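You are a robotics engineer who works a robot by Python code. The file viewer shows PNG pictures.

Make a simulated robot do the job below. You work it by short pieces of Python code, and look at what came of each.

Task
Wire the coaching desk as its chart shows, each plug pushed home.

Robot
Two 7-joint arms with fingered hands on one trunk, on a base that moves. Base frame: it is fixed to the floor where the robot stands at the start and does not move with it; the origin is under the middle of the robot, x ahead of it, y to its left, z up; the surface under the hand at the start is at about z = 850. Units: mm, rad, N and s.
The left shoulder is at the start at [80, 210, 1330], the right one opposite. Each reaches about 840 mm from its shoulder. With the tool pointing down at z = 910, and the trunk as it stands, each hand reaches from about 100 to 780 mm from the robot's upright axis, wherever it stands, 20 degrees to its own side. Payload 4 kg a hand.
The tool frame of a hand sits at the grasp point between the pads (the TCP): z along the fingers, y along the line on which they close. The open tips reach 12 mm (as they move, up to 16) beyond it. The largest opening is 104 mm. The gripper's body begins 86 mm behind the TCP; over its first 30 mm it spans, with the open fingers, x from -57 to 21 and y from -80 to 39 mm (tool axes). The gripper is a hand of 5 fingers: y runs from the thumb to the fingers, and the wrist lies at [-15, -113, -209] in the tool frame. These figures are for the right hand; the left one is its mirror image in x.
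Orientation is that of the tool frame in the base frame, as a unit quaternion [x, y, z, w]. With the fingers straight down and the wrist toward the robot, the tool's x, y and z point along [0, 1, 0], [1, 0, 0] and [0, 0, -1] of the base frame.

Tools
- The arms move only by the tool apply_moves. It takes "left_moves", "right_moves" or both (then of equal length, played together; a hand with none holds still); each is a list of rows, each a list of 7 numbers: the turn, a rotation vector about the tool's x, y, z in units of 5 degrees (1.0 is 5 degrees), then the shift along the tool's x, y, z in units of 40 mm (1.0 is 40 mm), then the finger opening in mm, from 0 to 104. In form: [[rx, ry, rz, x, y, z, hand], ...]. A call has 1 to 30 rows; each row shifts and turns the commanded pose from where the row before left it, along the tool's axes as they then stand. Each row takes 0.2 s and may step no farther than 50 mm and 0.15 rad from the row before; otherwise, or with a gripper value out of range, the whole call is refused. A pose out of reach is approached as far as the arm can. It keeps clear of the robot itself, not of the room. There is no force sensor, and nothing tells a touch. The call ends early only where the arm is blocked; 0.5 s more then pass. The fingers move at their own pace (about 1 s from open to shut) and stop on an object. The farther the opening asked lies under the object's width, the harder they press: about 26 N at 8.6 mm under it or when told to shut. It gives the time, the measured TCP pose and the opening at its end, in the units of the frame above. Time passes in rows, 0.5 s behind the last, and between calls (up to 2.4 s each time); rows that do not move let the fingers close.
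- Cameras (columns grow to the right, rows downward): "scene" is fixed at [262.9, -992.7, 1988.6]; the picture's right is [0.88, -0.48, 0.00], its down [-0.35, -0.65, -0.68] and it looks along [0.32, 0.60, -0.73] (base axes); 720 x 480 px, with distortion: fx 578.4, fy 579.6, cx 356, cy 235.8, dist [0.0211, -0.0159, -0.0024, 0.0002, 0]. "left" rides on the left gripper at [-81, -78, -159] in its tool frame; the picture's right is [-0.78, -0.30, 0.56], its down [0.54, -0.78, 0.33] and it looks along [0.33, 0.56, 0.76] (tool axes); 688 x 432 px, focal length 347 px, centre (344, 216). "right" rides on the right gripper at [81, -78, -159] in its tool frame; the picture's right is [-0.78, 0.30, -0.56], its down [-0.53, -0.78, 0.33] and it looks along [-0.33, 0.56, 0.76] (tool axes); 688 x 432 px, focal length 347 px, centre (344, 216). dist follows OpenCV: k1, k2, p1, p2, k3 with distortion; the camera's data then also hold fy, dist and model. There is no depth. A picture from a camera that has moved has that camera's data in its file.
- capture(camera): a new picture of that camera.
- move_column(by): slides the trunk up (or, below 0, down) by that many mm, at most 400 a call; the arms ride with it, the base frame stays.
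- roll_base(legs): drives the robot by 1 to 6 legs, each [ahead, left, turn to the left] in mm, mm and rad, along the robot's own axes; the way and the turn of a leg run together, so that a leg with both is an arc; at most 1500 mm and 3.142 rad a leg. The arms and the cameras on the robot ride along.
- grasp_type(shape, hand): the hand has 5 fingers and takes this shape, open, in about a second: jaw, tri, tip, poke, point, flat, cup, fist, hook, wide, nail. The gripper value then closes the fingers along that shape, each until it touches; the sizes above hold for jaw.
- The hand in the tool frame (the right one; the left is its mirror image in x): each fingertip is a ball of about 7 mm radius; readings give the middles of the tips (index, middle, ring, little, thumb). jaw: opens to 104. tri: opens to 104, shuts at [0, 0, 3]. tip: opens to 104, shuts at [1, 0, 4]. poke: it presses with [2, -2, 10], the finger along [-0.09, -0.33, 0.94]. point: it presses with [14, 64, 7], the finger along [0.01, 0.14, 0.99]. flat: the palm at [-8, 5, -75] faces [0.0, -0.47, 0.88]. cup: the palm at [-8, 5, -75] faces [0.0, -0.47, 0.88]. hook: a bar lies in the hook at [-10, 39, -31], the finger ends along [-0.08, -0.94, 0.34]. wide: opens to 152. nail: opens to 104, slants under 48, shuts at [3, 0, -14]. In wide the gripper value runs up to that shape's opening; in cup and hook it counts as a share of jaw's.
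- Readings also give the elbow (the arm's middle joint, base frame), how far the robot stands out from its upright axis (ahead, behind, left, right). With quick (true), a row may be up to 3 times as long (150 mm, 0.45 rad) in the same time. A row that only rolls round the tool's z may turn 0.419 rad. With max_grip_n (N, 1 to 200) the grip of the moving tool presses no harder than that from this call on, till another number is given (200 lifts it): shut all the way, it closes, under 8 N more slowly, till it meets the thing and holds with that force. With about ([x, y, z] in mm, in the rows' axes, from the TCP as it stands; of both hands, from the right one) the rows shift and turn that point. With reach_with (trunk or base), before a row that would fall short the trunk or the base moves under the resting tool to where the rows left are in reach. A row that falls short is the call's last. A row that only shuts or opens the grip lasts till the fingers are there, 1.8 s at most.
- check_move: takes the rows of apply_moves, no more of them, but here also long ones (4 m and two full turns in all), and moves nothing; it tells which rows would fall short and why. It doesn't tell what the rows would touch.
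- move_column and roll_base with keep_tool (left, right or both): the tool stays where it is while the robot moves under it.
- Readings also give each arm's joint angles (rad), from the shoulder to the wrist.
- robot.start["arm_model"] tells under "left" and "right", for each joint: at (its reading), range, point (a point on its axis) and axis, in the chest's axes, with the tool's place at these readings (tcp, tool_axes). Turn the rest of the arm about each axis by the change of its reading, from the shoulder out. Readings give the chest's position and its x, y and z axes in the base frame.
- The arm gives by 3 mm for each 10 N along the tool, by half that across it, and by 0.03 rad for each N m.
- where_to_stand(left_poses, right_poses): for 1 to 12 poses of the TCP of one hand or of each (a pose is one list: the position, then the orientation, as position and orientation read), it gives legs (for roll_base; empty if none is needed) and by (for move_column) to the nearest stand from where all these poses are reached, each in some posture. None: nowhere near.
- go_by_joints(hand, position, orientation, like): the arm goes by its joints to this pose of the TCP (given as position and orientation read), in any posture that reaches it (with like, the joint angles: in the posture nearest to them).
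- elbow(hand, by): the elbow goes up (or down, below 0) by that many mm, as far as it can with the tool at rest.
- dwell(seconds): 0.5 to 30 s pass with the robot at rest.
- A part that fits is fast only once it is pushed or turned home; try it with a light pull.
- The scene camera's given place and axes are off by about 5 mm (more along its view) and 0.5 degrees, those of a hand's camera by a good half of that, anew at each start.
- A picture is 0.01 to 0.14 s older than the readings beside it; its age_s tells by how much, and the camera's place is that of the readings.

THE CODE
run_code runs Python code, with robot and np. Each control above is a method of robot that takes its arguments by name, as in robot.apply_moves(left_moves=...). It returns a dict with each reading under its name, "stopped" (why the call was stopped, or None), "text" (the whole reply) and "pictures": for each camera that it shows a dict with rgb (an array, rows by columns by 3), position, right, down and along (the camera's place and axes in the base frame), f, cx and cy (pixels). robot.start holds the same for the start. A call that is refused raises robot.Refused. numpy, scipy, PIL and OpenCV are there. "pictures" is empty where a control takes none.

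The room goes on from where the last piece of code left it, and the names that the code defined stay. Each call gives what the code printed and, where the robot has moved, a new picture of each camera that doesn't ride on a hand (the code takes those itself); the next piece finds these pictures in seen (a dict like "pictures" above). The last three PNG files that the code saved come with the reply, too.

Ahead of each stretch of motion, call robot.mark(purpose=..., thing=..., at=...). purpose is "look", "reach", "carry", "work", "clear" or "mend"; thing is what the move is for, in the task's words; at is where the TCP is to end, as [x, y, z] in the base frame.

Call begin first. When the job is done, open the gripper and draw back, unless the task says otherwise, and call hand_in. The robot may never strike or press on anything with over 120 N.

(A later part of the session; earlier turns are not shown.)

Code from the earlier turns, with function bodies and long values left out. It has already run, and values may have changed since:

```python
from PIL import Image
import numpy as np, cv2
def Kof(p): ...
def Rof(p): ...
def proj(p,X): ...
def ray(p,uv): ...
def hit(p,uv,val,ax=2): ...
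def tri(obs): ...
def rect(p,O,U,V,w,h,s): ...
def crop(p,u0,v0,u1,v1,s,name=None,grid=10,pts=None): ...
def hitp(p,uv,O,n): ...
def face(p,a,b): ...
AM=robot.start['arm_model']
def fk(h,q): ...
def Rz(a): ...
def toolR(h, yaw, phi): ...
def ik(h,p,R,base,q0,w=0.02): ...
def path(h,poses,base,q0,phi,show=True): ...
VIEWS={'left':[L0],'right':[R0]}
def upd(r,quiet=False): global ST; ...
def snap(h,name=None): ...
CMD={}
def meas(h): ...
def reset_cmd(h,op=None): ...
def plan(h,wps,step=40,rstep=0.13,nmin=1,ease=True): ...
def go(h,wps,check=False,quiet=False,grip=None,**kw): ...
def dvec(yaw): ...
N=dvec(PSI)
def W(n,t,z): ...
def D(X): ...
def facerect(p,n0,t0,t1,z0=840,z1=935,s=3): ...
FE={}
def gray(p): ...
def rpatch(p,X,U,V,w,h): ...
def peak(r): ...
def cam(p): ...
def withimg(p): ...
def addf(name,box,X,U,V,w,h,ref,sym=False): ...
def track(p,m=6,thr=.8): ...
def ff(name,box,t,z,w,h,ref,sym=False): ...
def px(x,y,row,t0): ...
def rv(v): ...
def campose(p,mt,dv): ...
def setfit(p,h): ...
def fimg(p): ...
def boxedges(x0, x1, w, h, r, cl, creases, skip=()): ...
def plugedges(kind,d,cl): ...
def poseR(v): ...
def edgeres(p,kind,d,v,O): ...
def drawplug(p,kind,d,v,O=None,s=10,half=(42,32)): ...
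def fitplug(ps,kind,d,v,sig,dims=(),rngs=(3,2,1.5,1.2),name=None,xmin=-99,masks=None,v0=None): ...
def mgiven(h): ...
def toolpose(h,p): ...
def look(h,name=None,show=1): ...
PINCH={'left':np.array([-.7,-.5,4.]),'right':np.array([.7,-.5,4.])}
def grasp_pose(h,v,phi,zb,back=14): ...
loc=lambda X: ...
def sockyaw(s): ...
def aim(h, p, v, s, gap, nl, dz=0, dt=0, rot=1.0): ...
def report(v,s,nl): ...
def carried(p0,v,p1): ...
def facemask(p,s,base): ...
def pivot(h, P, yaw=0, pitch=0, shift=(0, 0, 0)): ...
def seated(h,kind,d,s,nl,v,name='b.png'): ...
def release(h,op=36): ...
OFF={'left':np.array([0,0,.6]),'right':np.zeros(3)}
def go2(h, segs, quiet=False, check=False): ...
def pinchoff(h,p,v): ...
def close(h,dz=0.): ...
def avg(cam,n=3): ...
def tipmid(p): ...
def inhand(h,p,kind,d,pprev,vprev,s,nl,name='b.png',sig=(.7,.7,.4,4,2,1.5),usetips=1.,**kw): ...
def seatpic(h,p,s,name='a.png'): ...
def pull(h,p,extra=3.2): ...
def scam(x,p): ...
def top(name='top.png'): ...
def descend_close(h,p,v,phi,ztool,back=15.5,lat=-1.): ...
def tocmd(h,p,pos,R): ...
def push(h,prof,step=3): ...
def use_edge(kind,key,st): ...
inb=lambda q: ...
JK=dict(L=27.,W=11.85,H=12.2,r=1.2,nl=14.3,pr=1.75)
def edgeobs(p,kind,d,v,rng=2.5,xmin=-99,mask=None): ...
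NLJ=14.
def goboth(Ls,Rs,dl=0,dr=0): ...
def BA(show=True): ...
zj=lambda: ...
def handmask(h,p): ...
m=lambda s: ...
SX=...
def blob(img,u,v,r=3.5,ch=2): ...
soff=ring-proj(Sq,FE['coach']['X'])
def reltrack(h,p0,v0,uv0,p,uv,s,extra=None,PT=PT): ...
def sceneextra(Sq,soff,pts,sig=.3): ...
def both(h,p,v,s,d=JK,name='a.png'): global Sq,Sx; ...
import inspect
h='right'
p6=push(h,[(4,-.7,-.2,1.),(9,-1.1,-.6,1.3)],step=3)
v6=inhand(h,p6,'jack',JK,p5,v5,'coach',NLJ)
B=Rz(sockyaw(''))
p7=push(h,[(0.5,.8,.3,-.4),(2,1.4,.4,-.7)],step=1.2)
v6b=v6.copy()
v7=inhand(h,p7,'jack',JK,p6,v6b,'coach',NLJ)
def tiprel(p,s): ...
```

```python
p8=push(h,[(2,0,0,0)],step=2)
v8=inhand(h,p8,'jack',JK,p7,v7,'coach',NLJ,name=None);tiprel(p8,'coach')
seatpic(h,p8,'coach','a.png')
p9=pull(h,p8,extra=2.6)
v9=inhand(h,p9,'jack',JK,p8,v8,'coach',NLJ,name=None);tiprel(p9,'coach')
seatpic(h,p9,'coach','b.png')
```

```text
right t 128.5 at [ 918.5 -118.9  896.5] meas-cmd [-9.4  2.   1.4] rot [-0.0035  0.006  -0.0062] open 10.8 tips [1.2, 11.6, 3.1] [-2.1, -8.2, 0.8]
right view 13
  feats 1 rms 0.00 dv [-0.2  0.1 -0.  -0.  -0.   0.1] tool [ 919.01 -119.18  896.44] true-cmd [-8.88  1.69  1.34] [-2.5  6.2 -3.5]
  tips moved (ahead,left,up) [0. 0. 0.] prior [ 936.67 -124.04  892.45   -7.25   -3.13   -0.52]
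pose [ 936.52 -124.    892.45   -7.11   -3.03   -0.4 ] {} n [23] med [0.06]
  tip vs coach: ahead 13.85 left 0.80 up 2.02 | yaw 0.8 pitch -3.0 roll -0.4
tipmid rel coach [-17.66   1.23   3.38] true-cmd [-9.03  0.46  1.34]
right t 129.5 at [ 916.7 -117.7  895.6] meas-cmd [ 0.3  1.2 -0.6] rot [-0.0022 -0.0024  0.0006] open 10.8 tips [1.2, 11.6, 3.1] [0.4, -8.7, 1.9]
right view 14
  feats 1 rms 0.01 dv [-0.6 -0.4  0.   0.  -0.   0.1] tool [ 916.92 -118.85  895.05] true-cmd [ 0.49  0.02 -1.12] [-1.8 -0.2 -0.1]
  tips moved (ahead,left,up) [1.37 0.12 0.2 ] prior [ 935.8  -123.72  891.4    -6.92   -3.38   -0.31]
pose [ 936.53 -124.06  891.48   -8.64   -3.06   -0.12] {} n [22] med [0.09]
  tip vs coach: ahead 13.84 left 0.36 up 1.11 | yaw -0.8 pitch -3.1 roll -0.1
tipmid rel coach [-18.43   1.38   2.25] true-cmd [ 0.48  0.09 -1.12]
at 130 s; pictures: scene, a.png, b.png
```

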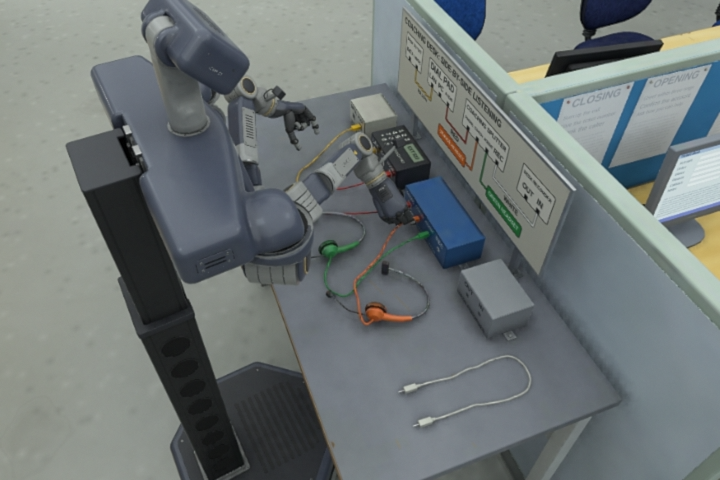

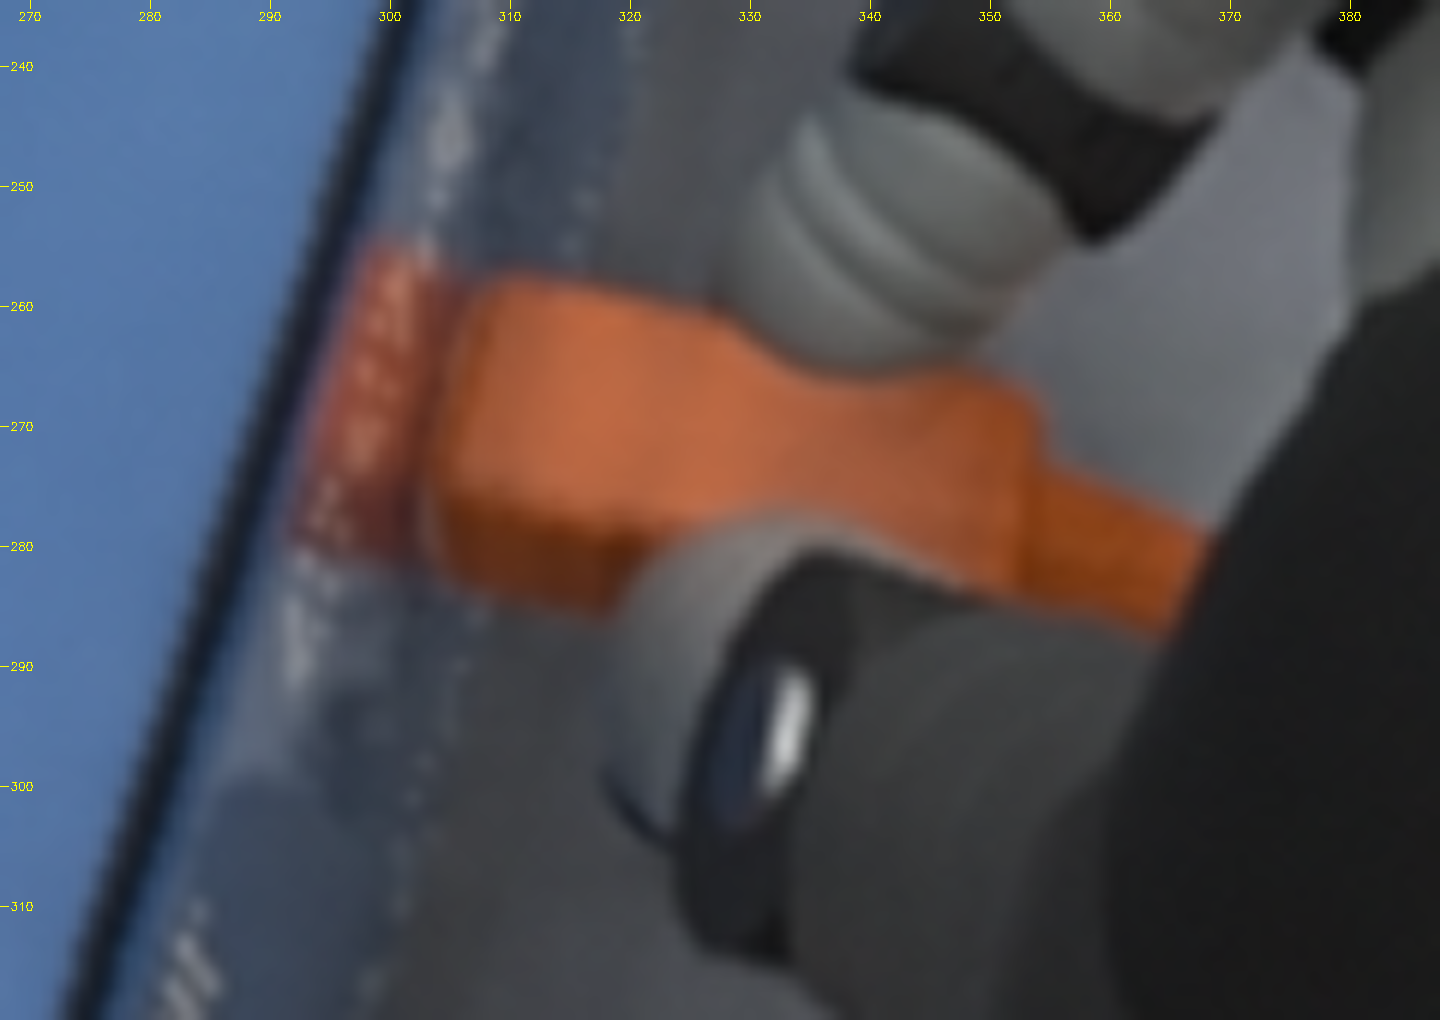

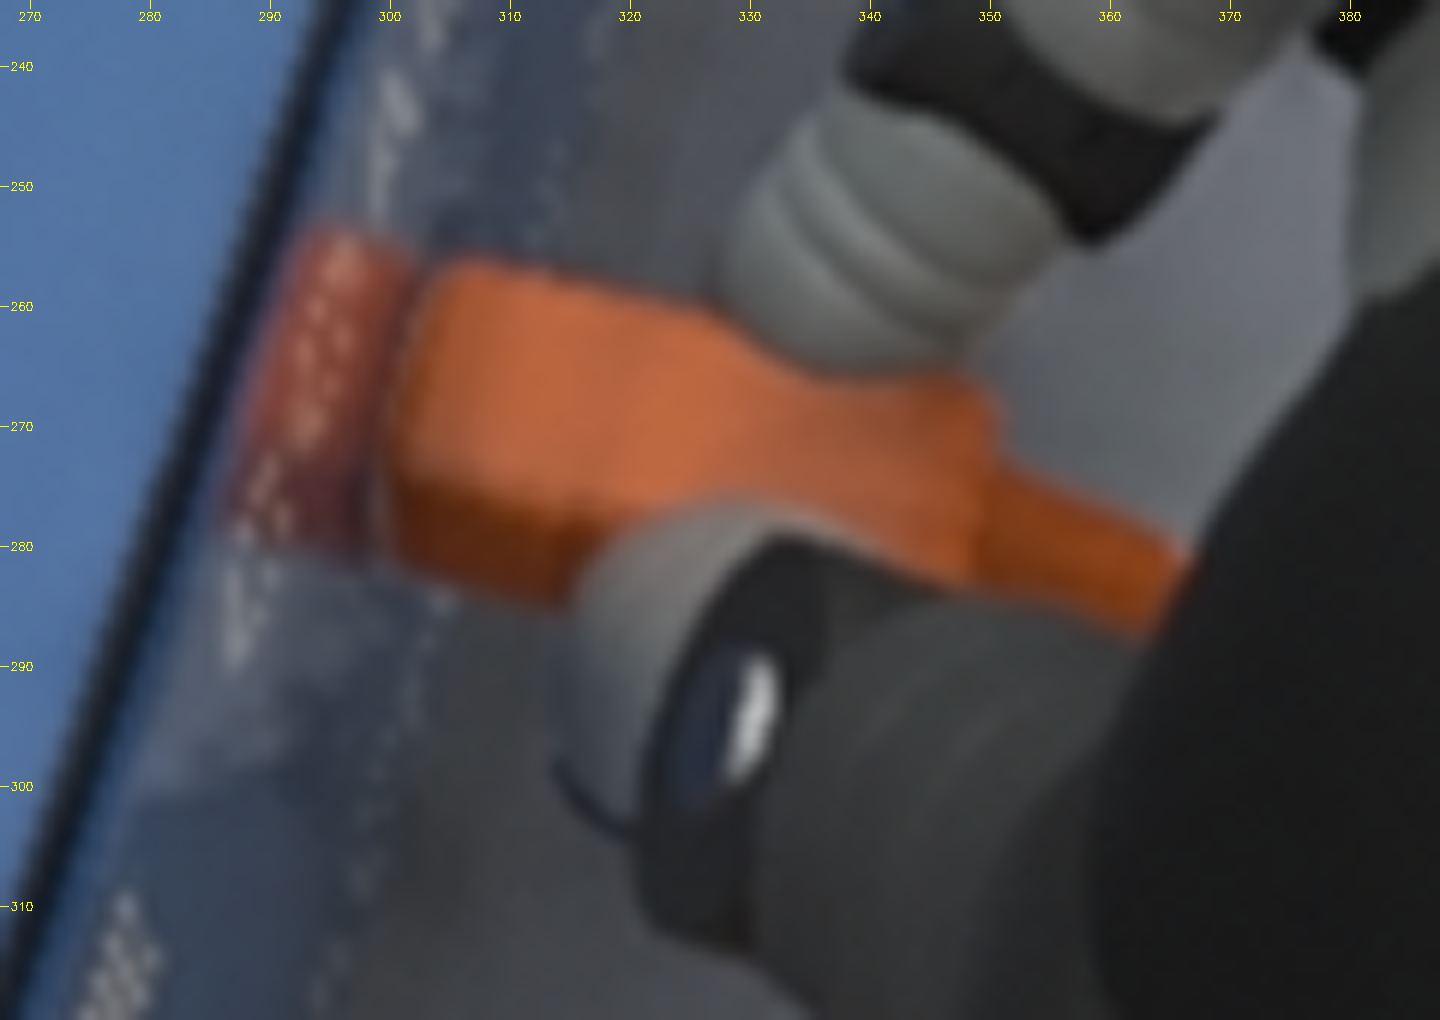

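```python
top('a.png')
Sx=avg('scene',10)
S0=robot.start['pictures']['scene']['rgb']
im=np.hstack([cv2.resize(np.asarray(S0)[200:360,300:460],None,fx=5,fy=5,interpolation=cv2.INTER_CUBIC),cv2.resize(np.asarray(Sx['rgb'] if isinstance(Sx,dict) else Sx).astype(np.uint8)[200:360,300:460],None,fx=5,fy=5,interpolation=cv2.INTER_CUBIC)])
Image.fromarray(im).save('b.png')
```

```text
at 130 s; pictures: a.png, b.png
```

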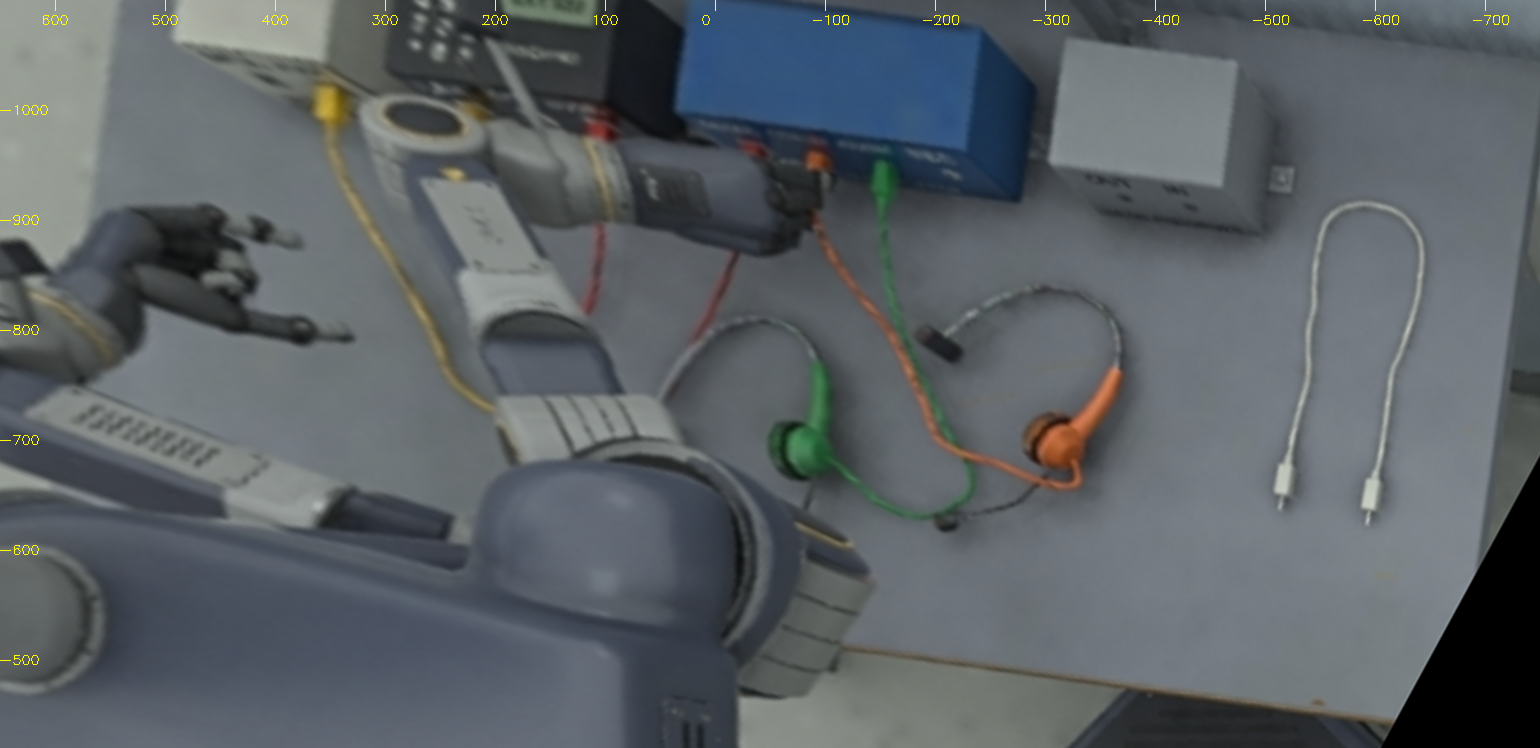

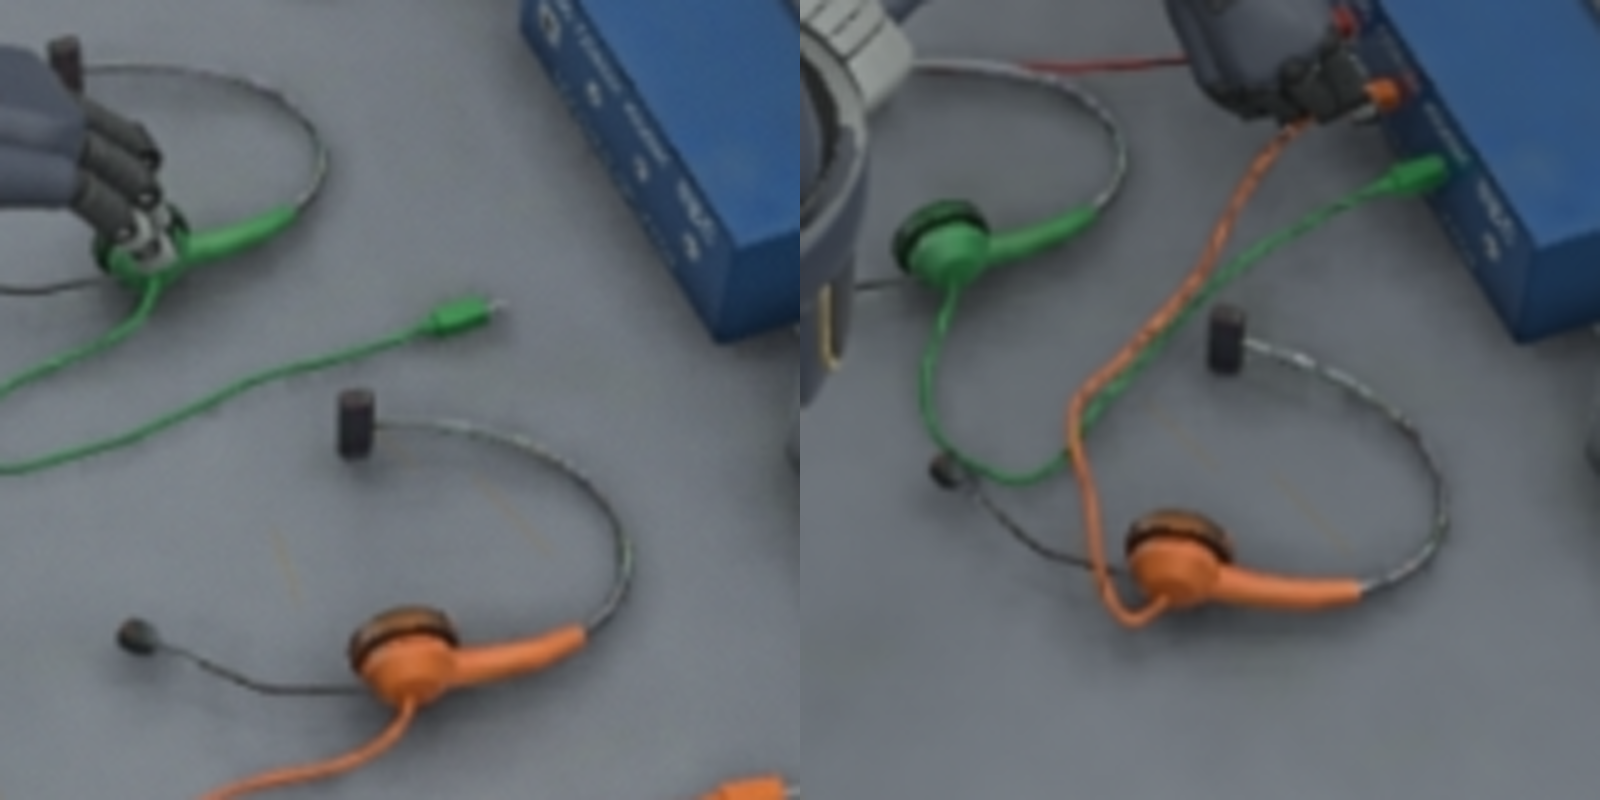

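```python
Sq=scam(SX,Sx)
import inspect
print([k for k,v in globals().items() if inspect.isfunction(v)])
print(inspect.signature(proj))
```

```text
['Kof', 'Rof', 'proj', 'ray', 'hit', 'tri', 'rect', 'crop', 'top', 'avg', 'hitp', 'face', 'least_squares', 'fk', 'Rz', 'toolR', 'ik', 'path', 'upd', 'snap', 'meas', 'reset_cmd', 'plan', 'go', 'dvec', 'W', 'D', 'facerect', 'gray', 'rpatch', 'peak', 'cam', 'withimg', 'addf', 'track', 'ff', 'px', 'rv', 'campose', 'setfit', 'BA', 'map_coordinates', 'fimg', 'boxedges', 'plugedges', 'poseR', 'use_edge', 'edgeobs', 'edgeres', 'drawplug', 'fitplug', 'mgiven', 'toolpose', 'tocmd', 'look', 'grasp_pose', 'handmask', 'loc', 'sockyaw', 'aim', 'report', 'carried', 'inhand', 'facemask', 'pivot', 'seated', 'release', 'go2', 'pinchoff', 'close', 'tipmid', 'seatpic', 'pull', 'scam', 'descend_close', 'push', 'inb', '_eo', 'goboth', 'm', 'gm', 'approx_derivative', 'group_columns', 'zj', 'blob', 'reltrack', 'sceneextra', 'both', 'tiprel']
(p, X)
at 130 s; pictures: none, as the robot has not moved
```

```python
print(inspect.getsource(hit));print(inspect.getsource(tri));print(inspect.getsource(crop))
def s5(x,y): return np.array([300+(x+.5)/5-.5,200+(y+.5)/5-.5])
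K0=dict(pad=(355,424),arm=(583,636),exit=(410,700),mic=(135,637),cup=(403,655))
K1=dict(pad=(425,340),arm=(560,592),exit=(366,598),mic=(146,471),cup=(379,558))
ZZ=dict(pad=872,arm=872,exit=869,mic=862,cup=872)
A0=np.array([hit(Sq,*s5(*K0[k]),ZZ[k]) if len(inspect.signature(hit).parameters)>3 else hit(Sq,s5(*K0[k]),ZZ[k]) for k in K0])
A1=np.array([hit(Sq,*s5(*K1[k]),ZZ[k]) if len(inspect.signature(hit).parameters)>3 else hit(Sq,s5(*K1[k]),ZZ[k]) for k in K0])
for k,a,b in zip(K0,A0,A1): print(k,a.round(),b.round(),(b-a).round(),np.linalg.norm(b-a).round(1))
def rigid(A,Bb):
    a,b=A[:,:2]-A[:,:2].mean(0),Bb[:,:2]-Bb[:,:2].mean(0)
    th=np.arctan2((a[:,0]*b[:,1]-a[:,1]*b[:,0]).sum(),(a*b).sum());R2=Rz(np.degrees(th))[:2,:2]
    return np.degrees(th),R2,Bb[:,:2].mean(0)-R2@A[:,:2].mean(0)
th,R2,t2=rigid(A0,A1);print(th,(A1[:,:2]-(A0[:,:2]@R2.T+t2)).round(1))
for nm,P in dict(mid=(A0[0]+A0[4])[:2]/2,bandtop=np.array([800,-320.]),bandc=np.array([725,-322.])).items(): print(nm,P,(R2@P+t2-P).round(1),np.linalg.norm(R2@P+t2-P).round(1))
```

```text
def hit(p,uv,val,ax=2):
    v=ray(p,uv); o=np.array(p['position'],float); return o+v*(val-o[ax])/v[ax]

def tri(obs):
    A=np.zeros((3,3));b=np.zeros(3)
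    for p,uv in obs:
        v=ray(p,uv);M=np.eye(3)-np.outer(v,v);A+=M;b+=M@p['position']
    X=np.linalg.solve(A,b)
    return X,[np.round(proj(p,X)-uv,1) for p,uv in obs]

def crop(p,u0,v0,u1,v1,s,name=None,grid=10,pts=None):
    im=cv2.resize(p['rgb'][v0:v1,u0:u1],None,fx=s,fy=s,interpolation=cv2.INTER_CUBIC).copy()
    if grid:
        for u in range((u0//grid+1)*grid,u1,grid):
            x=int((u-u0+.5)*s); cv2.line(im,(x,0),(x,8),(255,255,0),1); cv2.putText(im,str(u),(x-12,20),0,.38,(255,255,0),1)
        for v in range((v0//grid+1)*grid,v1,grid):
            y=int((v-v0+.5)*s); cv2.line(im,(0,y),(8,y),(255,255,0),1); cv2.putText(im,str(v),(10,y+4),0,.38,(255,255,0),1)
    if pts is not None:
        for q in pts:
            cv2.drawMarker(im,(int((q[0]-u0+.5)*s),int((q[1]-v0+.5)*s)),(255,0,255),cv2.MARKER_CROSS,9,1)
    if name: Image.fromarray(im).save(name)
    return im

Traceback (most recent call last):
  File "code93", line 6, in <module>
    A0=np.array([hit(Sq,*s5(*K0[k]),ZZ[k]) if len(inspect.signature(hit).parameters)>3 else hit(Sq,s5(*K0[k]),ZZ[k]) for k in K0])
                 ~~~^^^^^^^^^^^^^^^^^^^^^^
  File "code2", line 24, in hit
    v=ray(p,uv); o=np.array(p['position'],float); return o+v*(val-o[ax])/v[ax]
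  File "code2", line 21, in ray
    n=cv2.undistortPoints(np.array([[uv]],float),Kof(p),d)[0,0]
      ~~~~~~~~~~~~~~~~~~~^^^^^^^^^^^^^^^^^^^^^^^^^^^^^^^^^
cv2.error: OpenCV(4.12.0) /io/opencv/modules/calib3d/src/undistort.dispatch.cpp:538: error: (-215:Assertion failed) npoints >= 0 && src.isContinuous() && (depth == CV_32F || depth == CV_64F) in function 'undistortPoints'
at 130 s; pictures: none, as the robot has not moved
```

```python
A0=np.array([hit(Sq,s5(*K0[k]),ZZ[k]) for k in K0])
A1=np.array([hit(Sq,s5(*K1[k]),ZZ[k]) for k in K0])
for k,a,b in zip(K0,A0,A1): print(k,a.round(),b.round(),(b-a).round(),np.linalg.norm(b-a).round(1))
def rigid(A,Bb):
    a,b=A[:,:2]-A[:,:2].mean(0),Bb[:,:2]-Bb[:,:2].mean(0)
    th=np.arctan2((a[:,0]*b[:,1]-a[:,1]*b[:,0]).sum(),(a*b).sum());R2=Rz(np.degrees(th))[:2,:2]
    return np.degrees(th),R2,Bb[:,:2].mean(0)-R2@A[:,:2].mean(0)
th,R2,t2=rigid(A0,A1);print(th,(A1[:,:2]-(A0[:,:2]@R2.T+t2)).round(1))
for nm,P in dict(mid=(A0[0]+A0[4])[:2]/2,bandtop=np.array([800,-320.]),bandc=np.array([725,-322.])).items(): print(nm,P,(R2@P+t2-P).round(1),np.linalg.norm(R2@P+t2-P).round(1))
pr_=VIEWS['right'][-1];Image.fromarray(cv2.resize(pr_['rgb'],None,fx=2,fy=2,interpolation=cv2.INTER_CUBIC)).save('a.png')
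pl_=avg('left',4);Image.fromarray(cv2.resize(pl_['rgb'],None,fx=2,fy=2,interpolation=cv2.INTER_CUBIC)).save('b.png')
```

```text
pad [ 722. -244.  872.] [ 780. -214.  872.] [57. 30.  0.] 64.5
arm [ 754. -401.  872.] [ 757. -376.  872.] [ 4. 26.  0.] 26.0
exit [ 667. -391.  869.] [ 677. -333.  869.] [10. 58.  0.] 58.6
mic [ 575. -297.  862.] [ 623. -214.  862.] [48. 83.  0.] 96.1
cup [ 676. -371.  872.] [ 693. -319.  872.] [17. 52.  0.] 54.8
-19.897718346015452 [[-0.4  0.5]
 [ 1.5 -2.1]
 [-0.7  1.2]
 [-0.5  0.9]
 [-0.  -0.5]]
mid [ 698.98784166 -307.20642652] [37.5 40.7] 55.4
bandtop [ 800. -320.] [27.1  7.1] 28.1
bandc [ 725. -322.] [30.9 32.8] 45.1
at 130 s; pictures: a.png, b.png
```

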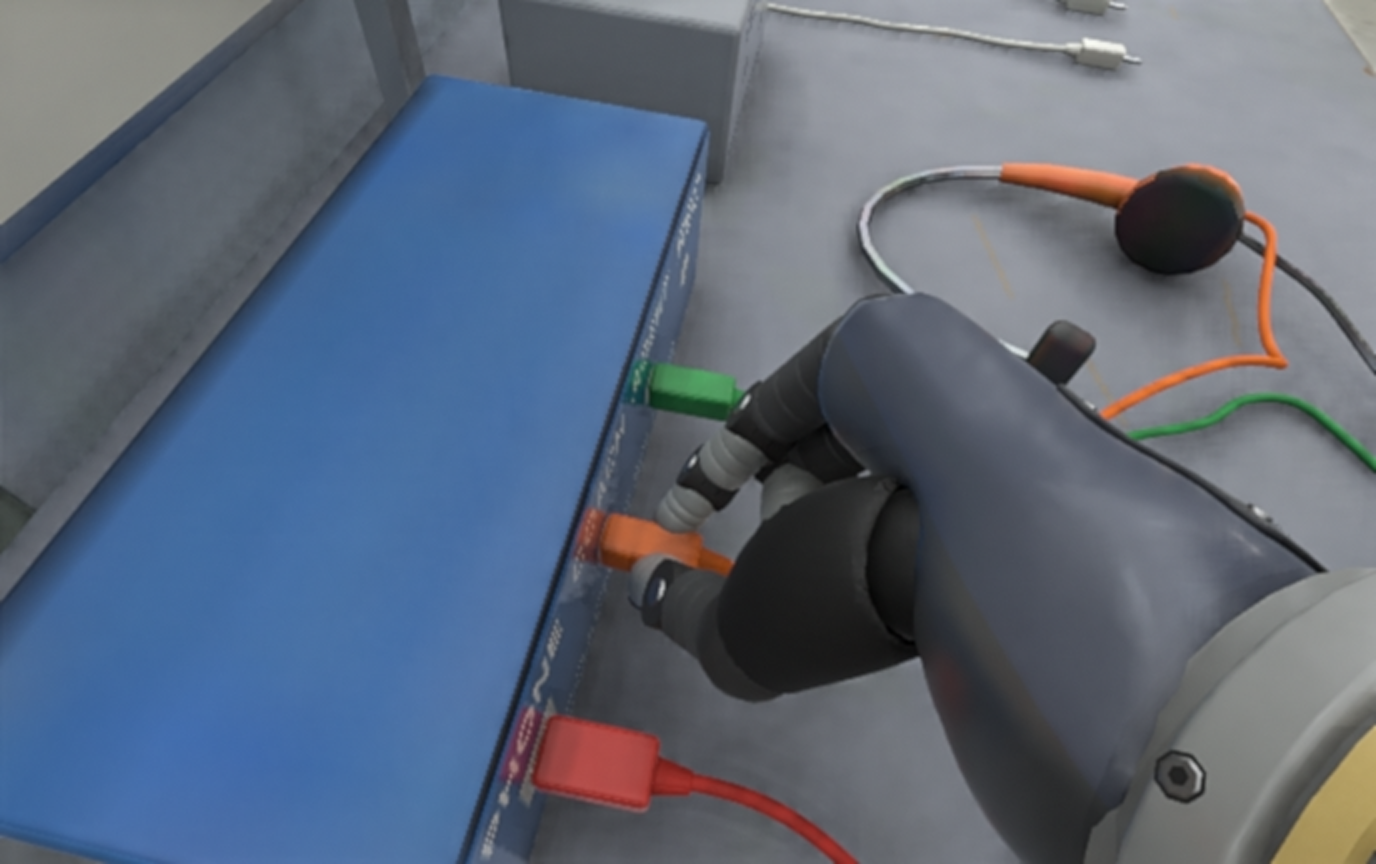

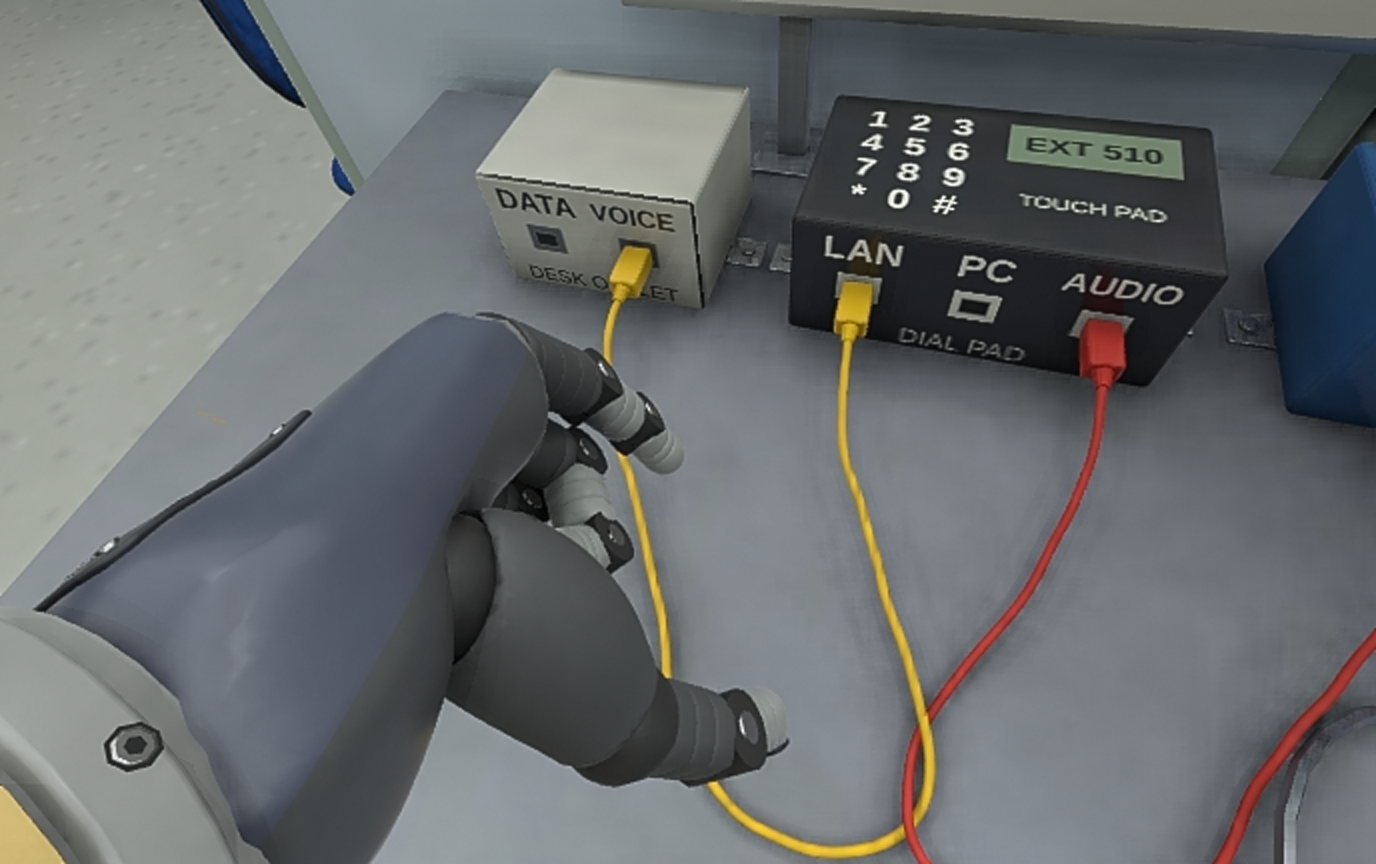

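```python
am=robot.start['arm_model']['right']
print({k:(v if k!='joints' else None) for k,v in am.items()} if isinstance(am,dict) else am)
for j in (am['joints'] if 'joints' in am else []): print(j)
r=robot.capture(camera='right');print({k:v for k,v in r.items() if k not in('pictures','text')})
print({k:FE[k]['X'].round(1) for k in ['rec','out','in']})
```

```text
{'at': [0.67021, 0.81891, -0.48747, 1.81235, 0.48887, -1.83958, 0.10542], 'range': [[-1.8675, 1.8675], [-1.15192, 2.16421], [-2.56563, 2.56563], [0.03491, 2.56563], [-2.86234, 2.86234], [-2.00713, 2.00713], [-3.00197, 3.00197]], 'point': [[76.6, -209.3, 70.4], [76.8, -209.3, 0.4], [128.4, -250.2, -60.9], [233.7, -345.4, -217.0], [276.8, -326.8, -130.9], [399.8, -306.1, 30.6], [442.1, -306.1, -25.2]], 'axis': [[0.0024, -0.0005, -1.0], [-0.6212, -0.7837, -0.0011], [0.574, -0.4541, -0.6814], [-0.2989, -0.8909, 0.3419], [0.6028, 0.1015, 0.7914], [0.0835, -0.9945, 0.0639], [0.6049, -0.0003, -0.7963]], 'slides': [False, False, False, False, False, False, False], 'tcp': [514.1, -291.2, -178.2], 'tool_axes': [[0.0002, 1.0, -0.0003], [1.0, -0.0002, 0.0039], [0.0039, -0.0003, -1.0]]}
{'stopped': None, 'taken': ''}
{'rec': array([ 920.7, -239.6,  891.3]), 'out': array([ 899.5, -391.6,  891.1]), 'in': array([ 891.5, -449. ,  891.2])}
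at 130 s; pictures: none, as the robot has not moved
```

```python
base=(371,-168,0.5,1270)
rng=np.random.default_rng(0);rg=np.array(AM['right']['range'])
def sols(p,yaw,phi,n=40,base=base):
    out=[]
    for i in range(n):
        q,err,mg,pts=ik('right',p,toolR('right',yaw,phi),base,rg[:,0]+rng.random(7)*(rg[:,1]-rg[:,0]))
        if err<2 and not any(abs(q-o[0]).max()<.7 for o in out): out.append((q,mg,pts))
    return out
for nm,p,yaw in [('in',(862,-445,894),-8),('rec',(892,-236,894),-8),('w2',(652,-598,861),175),('w2-130',(680,-580,861),-130),('w2-90',(700,-560,861),-90)]:
    print(nm)
    for q,mg,pts in sols(p,yaw,30): print('   ',q.round(2),'mg %.2f'%mg,'elb',pts[3].round(),'wr',pts[5].round())
```

```text
in
    [ 0.16  0.17 -0.39  1.67  2.42  1.61 -1.12] mg 0.39 elb [ 486. -389.  972.] wr [ 761. -316. 1068.]
    [-1.24  0.82  1.73  1.67 -1.38 -0.91  1.6 ] mg 0.62 elb [ 504. -160. 1068.] wr [ 761. -316. 1068.]
    [-1.04  1.32  2.12  1.67  1.21  0.38 -1.47] mg 0.44 elb [ 585. -114. 1205.] wr [ 761. -316. 1068.]
    [ 0.56  1.46 -2.27  1.67 -2.32  1.54  0.18] mg 0.30 elb [ 701. -547. 1251.] wr [ 761. -316. 1068.]
    [ 0.48  1.55 -2.36  1.67  0.92 -1.45 -2.89] mg 0.11 elb [ 714. -526. 1278.] wr [ 761. -316. 1068.]
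    [ 0.59  0.24 -0.91  1.67 -0.61 -1.68  2.1 ] mg 0.32 elb [ 496. -423.  976.] wr [ 761. -316. 1068.]
    [-0.8   1.6   2.43  1.67  2.8  -0.19  2.93] mg 0.06 elb [ 651. -151. 1293.] wr [ 761. -316. 1068.]
    [-0.95  0.24  0.9   1.67 -0.92 -1.45  1.87] mg 0.55 elb [ 475. -320.  976.] wr [ 761. -316. 1068.]
    [-0.82  1.58  2.41  1.67 -0.19  0.18 -0.35] mg 0.16 elb [ 647. -147. 1288.] wr [ 761. -316. 1068.]
rec
    [-1.32  1.06  1.62  1.18  1.2   1.16 -0.89] mg 0.54 elb [ 496. -117. 1126.] wr [ 791. -107. 1068.]
    [-0.12  1.41 -2.13  1.18 -1.98  1.66  0.2 ] mg 0.35 elb [ 751. -355. 1233.] wr [ 791. -107. 1068.]
    [ 1.82 -0.94 -1.71  1.18  1.39  1.28 -0.92] mg 0.04 elb [ 493. -138. 1092.] wr [ 791. -107. 1068.]
    [ 1.83 -0.91 -1.76  1.17 -1.7  -1.31  2.22] mg 0.04 elb [ 493. -144. 1084.] wr [ 791. -107. 1068.]
    [-0.72  0.54  0.08  1.17 -0.86 -1.82  2.37] mg 0.19 elb [ 557. -284. 1004.] wr [ 791. -107. 1068.]
    [-0.28  0.62 -0.66  1.17 -0.41 -1.97  2.58] mg 0.04 elb [ 612. -343. 1017.] wr [ 791. -107. 1068.]
    [-1.14  0.66  0.84  1.17 -1.28 -1.58  2.24] mg 0.42 elb [ 513. -212. 1026.] wr [ 791. -107. 1068.]
    [-0.13  1.43 -2.16  1.17  1.19 -1.64 -2.93] mg 0.07 elb [ 752. -351. 1239.] wr [ 791. -107. 1068.]
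w2
    [-1.76 -1.07  1.49  0.94 -1.42  1.85  1.47] mg 0.08 elb [ 485. -640. 1129.] wr [ 759. -721. 1035.]
    [-1.76 -1.05  1.54  0.94  1.66 -1.88 -1.67] mg 0.11 elb [ 484. -636. 1121.] wr [ 759. -721. 1035.]
    [ 1.34  1.24 -1.97  0.94 -1.1   1.69  1.41] mg 0.32 elb [ 503. -659. 1180.] wr [ 759. -721. 1035.]
    [ 0.37  1.25  2.    0.94 -1.78 -1.82 -2.65] mg 0.18 elb [ 729. -463. 1185.] wr [ 759. -721. 1035.]
    [ 1.38  1.1  -1.71  0.94  1.78 -1.82 -1.68] mg 0.18 elb [ 488. -645. 1138.] wr [ 759. -721. 1035.]
    [0.38 1.27 2.04 0.94 1.32 1.8  0.5 ] mg 0.21 elb [ 729. -466. 1191.] wr [ 759. -721. 1035.]
w2-130
    [ 0.99  1.3  -2.1   1.1  -1.37  1.76  1.02] mg 0.24 elb [ 601. -629. 1201.] wr [ 842. -563. 1035.]
    [-0.14  1.18  1.91  1.1   1.16  1.64 -0.06] mg 0.37 elb [ 728. -316. 1164.] wr [ 843. -563. 1035.]
    [ 1.02  1.26 -2.03  1.09  1.69 -1.81 -2.11] mg 0.19 elb [ 592. -630. 1186.] wr [ 843. -563. 1035.]
w2-90
    [ 0.84  1.35 -2.22  1.39 -1.64  1.71  0.84] mg 0.30 elb [ 641. -606. 1218.] wr [ 813. -442. 1035.]
    [-0.68  0.82  1.62  1.39  1.52  1.61 -0.55] mg 0.40 elb [ 612. -221. 1067.] wr [ 814. -442. 1035.]
    [ 0.86  1.32 -2.18  1.39  1.46 -1.75 -2.31] mg 0.26 elb [ 634. -609. 1209.] wr [ 814. -442. 1035.]
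    [-0.67  0.88  1.68  1.39 -1.69 -1.55  2.59] mg 0.41 elb [ 622. -215. 1081.] wr [ 814. -443. 1035.]
at 130 s; pictures: none, as the robot has not moved
```

```python
pr_=VIEWS['right'][-1];cr=cam(pr_)
def r2(x,y): return np.array([(x+.5)/2-.5,(y+.5)/2-.5])
Sq=scam(SX,Sx);Sq['cx']=Sq['cx']+soff[0];Sq['cy']=Sq['cy']+soff[1]
for nm,a,b in [('exit',(1246,215),(366,598)),('hook',(1272,230),(335,622)),('kink',(1283,360),(275,415)),('armtop',(1003,174),(560,592)),('armbase',(1128,192),(420,580)),('pad',(1062,352),(425,340)),('cupface',(1177,222),(379,545))]:
    X,res=tri([(cr,r2(*a)),(Sq,s5(*b))]);print(nm,X.round(1),res)
crop(pr_,480,60,688,240,6,'a.png');crop(Sq,335,270,440,335,12,'b.png')
for v in VIEWS['right'][1:]: print(toolpose('right',v)[0].round())
```

```text
exit [ 666.3 -332.9  877.8] [array([-11.4,  -4.3]), array([-4.3, -0.9])]
hook [ 649.3 -332.9  871. ] [array([-12.1,  -4.4]), array([-4.6, -1.1])]
kink [ 686.3 -228.9  882.6] [array([-0.3, -0.1]), array([-0.1, -0. ])]
armtop [ 760.4 -369.8  860.7] [array([-1.5, -0.8]), array([-0.8,  0. ])]
armbase [ 704.8 -342.2  873.5] [array([2.7, 1.2]), array([1.2, 0.1])]
pad [ 774.6 -222.7  882.1] [array([-0.1, -0.1]), array([-0., -0.])]
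cupface [ 694.2 -317.   877.8] [array([0.2, 0.1]), array([0.1, 0. ])]
[ 892. -458. 1148.]
[ 892. -458. 1089.]
[ 775. -500.  881.]
[ 772. -500.  862.]
[ 837. -198. 1009.]
[ 894. -115.  895.]
[ 898. -119.  895.]
[ 900. -119.  893.]
[ 905. -120.  894.]
[ 910. -117.  896.]
[ 915. -118.  896.]
[ 919. -119.  896.]
[ 919. -119.  896.]
[ 917. -119.  895.]
at 130 s; pictures: a.png, b.png
```

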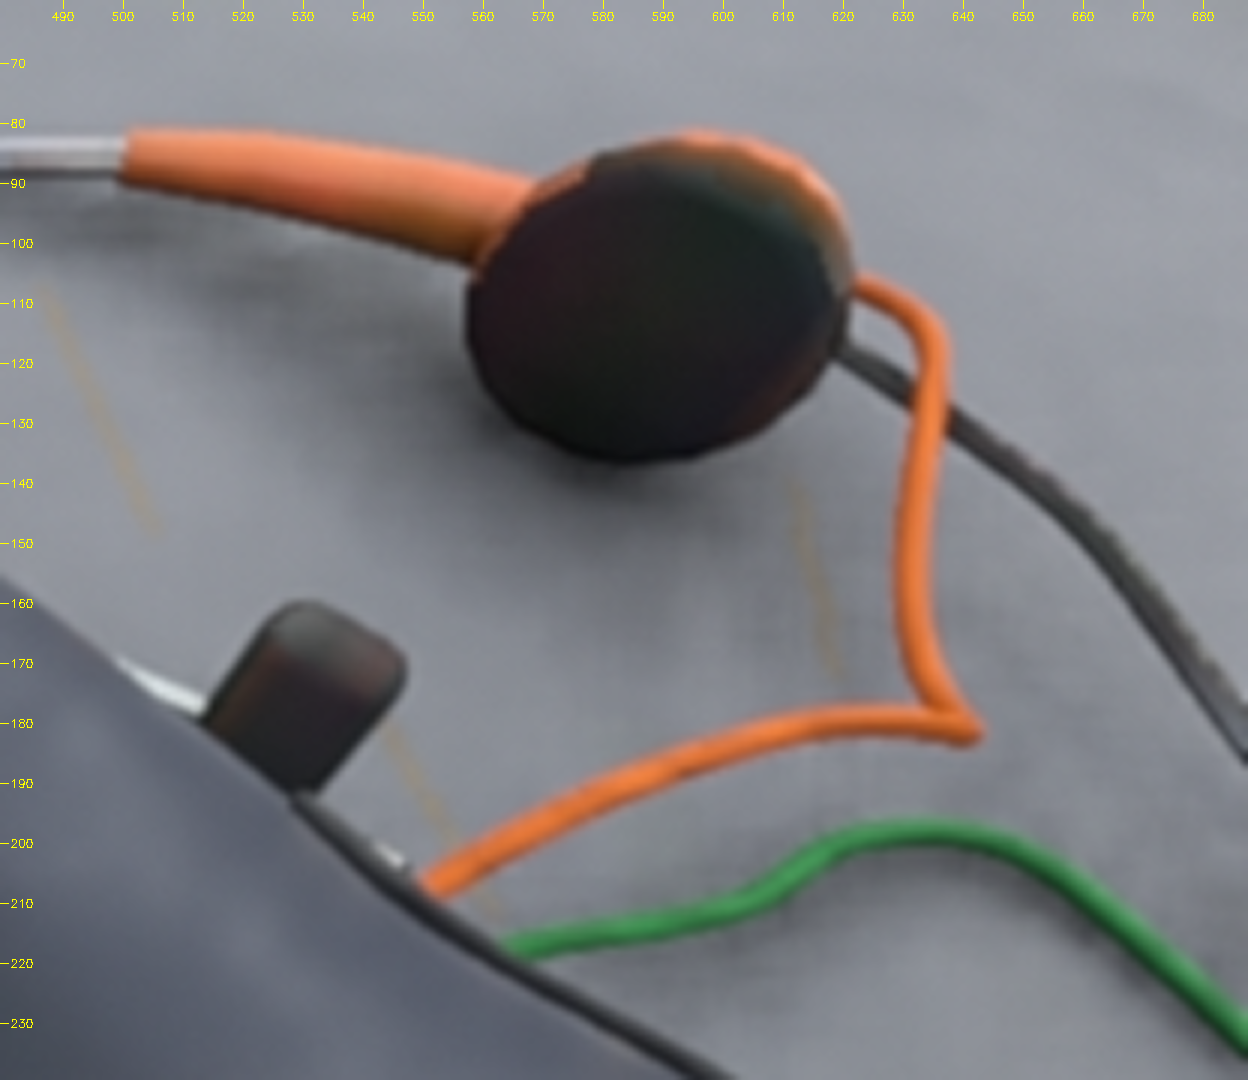

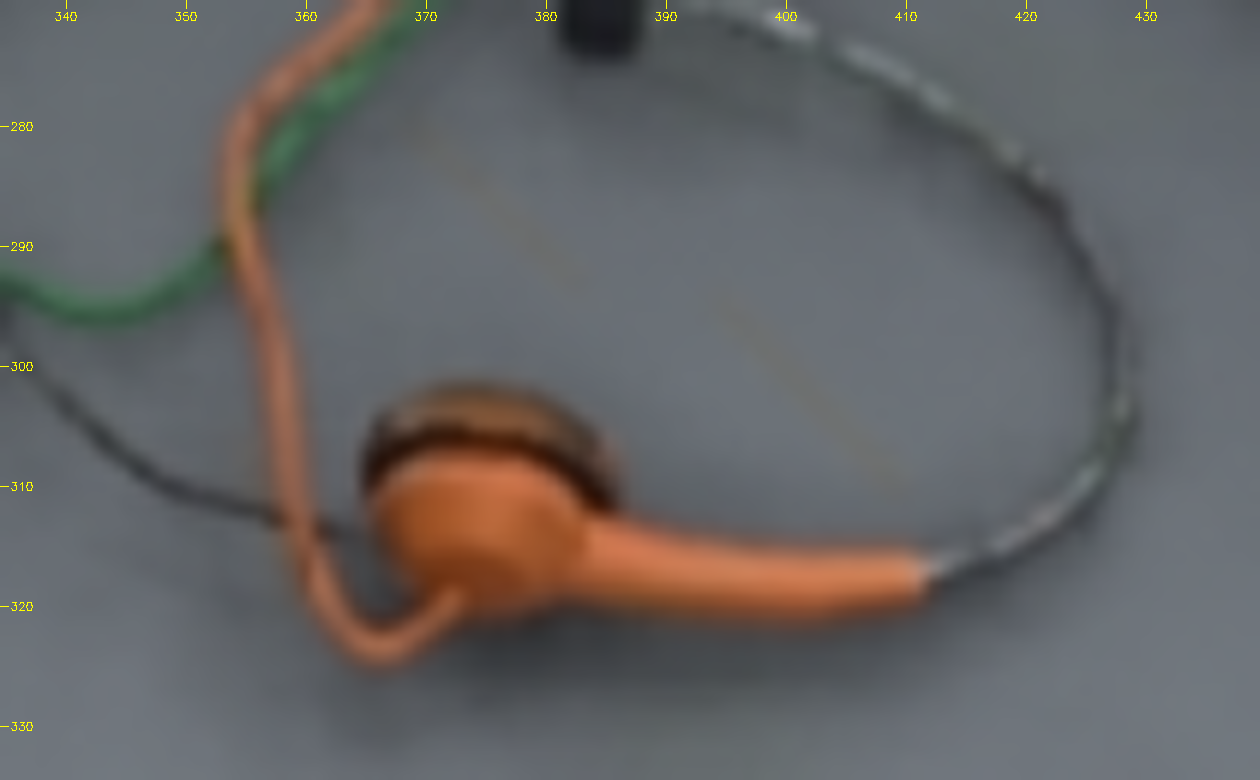

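```python
h='right'
cupc=np.array([688.5,-327.5,876.]);cupyaw=-23.
Rc=toolR(h,cupyaw,20)
cp,cR,_=CMD[h]
up1=cp+np.array([0,0,35])-14*N
pre=cupc+np.array([0,0,52])
segs=[([(up1,cR,38),(np.array([800,-215,965.]),toolR(h,-14,26),56),(pre+[8,8,22],Rc,70),(pre,Rc,70)],dict(step=42))]
CMD[h][2]=36;go2(h,segs,check=True);CMD[h][2]=0
print(PINCH,OFF)
```

```text
10 rows: every row is in reach
right fingertips at the last pose, as now bent (base frame): [[684.0, -339.0, 925.0], [662.0, -314.0, 981.0], [646.0, -305.0, 980.0], [634.0, -299.0, 982.0], [692.0, -319.0, 926.0]]
{'left': array([-0.7, -0.5,  4. ]), 'right': array([ 0.7, -0.5,  4. ])} {'left': array([0., 0., 0.]), 'right': array([0. , 0. , 0.3])}
at 130 s; pictures: scene
```

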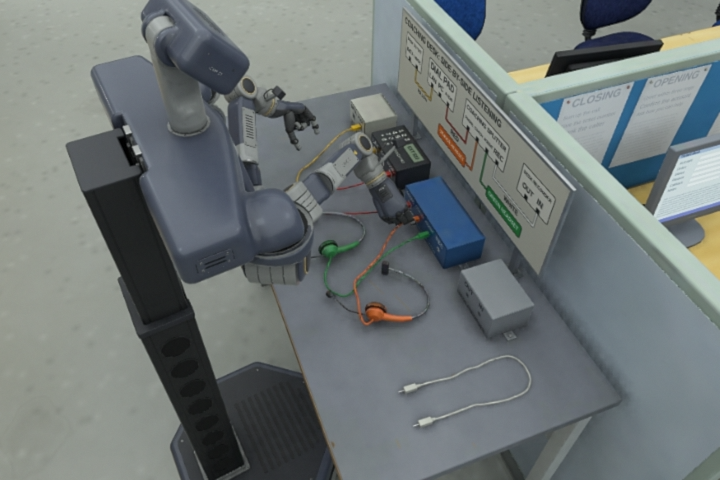

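```python
release(h,36)
robot.mark(purpose='mend',thing='orange headset, dragged by its lead',at=[float(x) for x in cupc])
go2(h,segs)
pc1=look(h,'a.png')
Sx=avg('scene',8);Sq=scam(SX,Sx);Sq['cx']=Sq['cx']+soff[0];Sq['cy']=Sq['cy']+soff[1]
crop(pc1,260,200,460,380,6,'b.png')
```

```text
released, opening 36.9
right t 135.7 at [ 685.6 -325.7  929.5] meas-cmd [-2.9  1.8  1.5] rot [-0.0007  0.0025  0.0024] open 69.0 tips [-0.2, 42.4, 3.9] [0.2, -42.6, 3.2]
  q [-1.68  1.48  2.12  1.92 -2.1  -0.98  2.19] elb [398.5, -81.6, 1254.6] chest [372.9, -166.8, 1269.2]
right view 15
  feats 1 rms 0.01 dv [ 0.   0.7 -0.1  0.6  0.5  0.6] tool [ 684.33 -324.63  930.84] true-cmd [-4.17  2.87  2.84] [0.1 3.2 1.1]
at 136 s; pictures: scene, a.png, b.png
```

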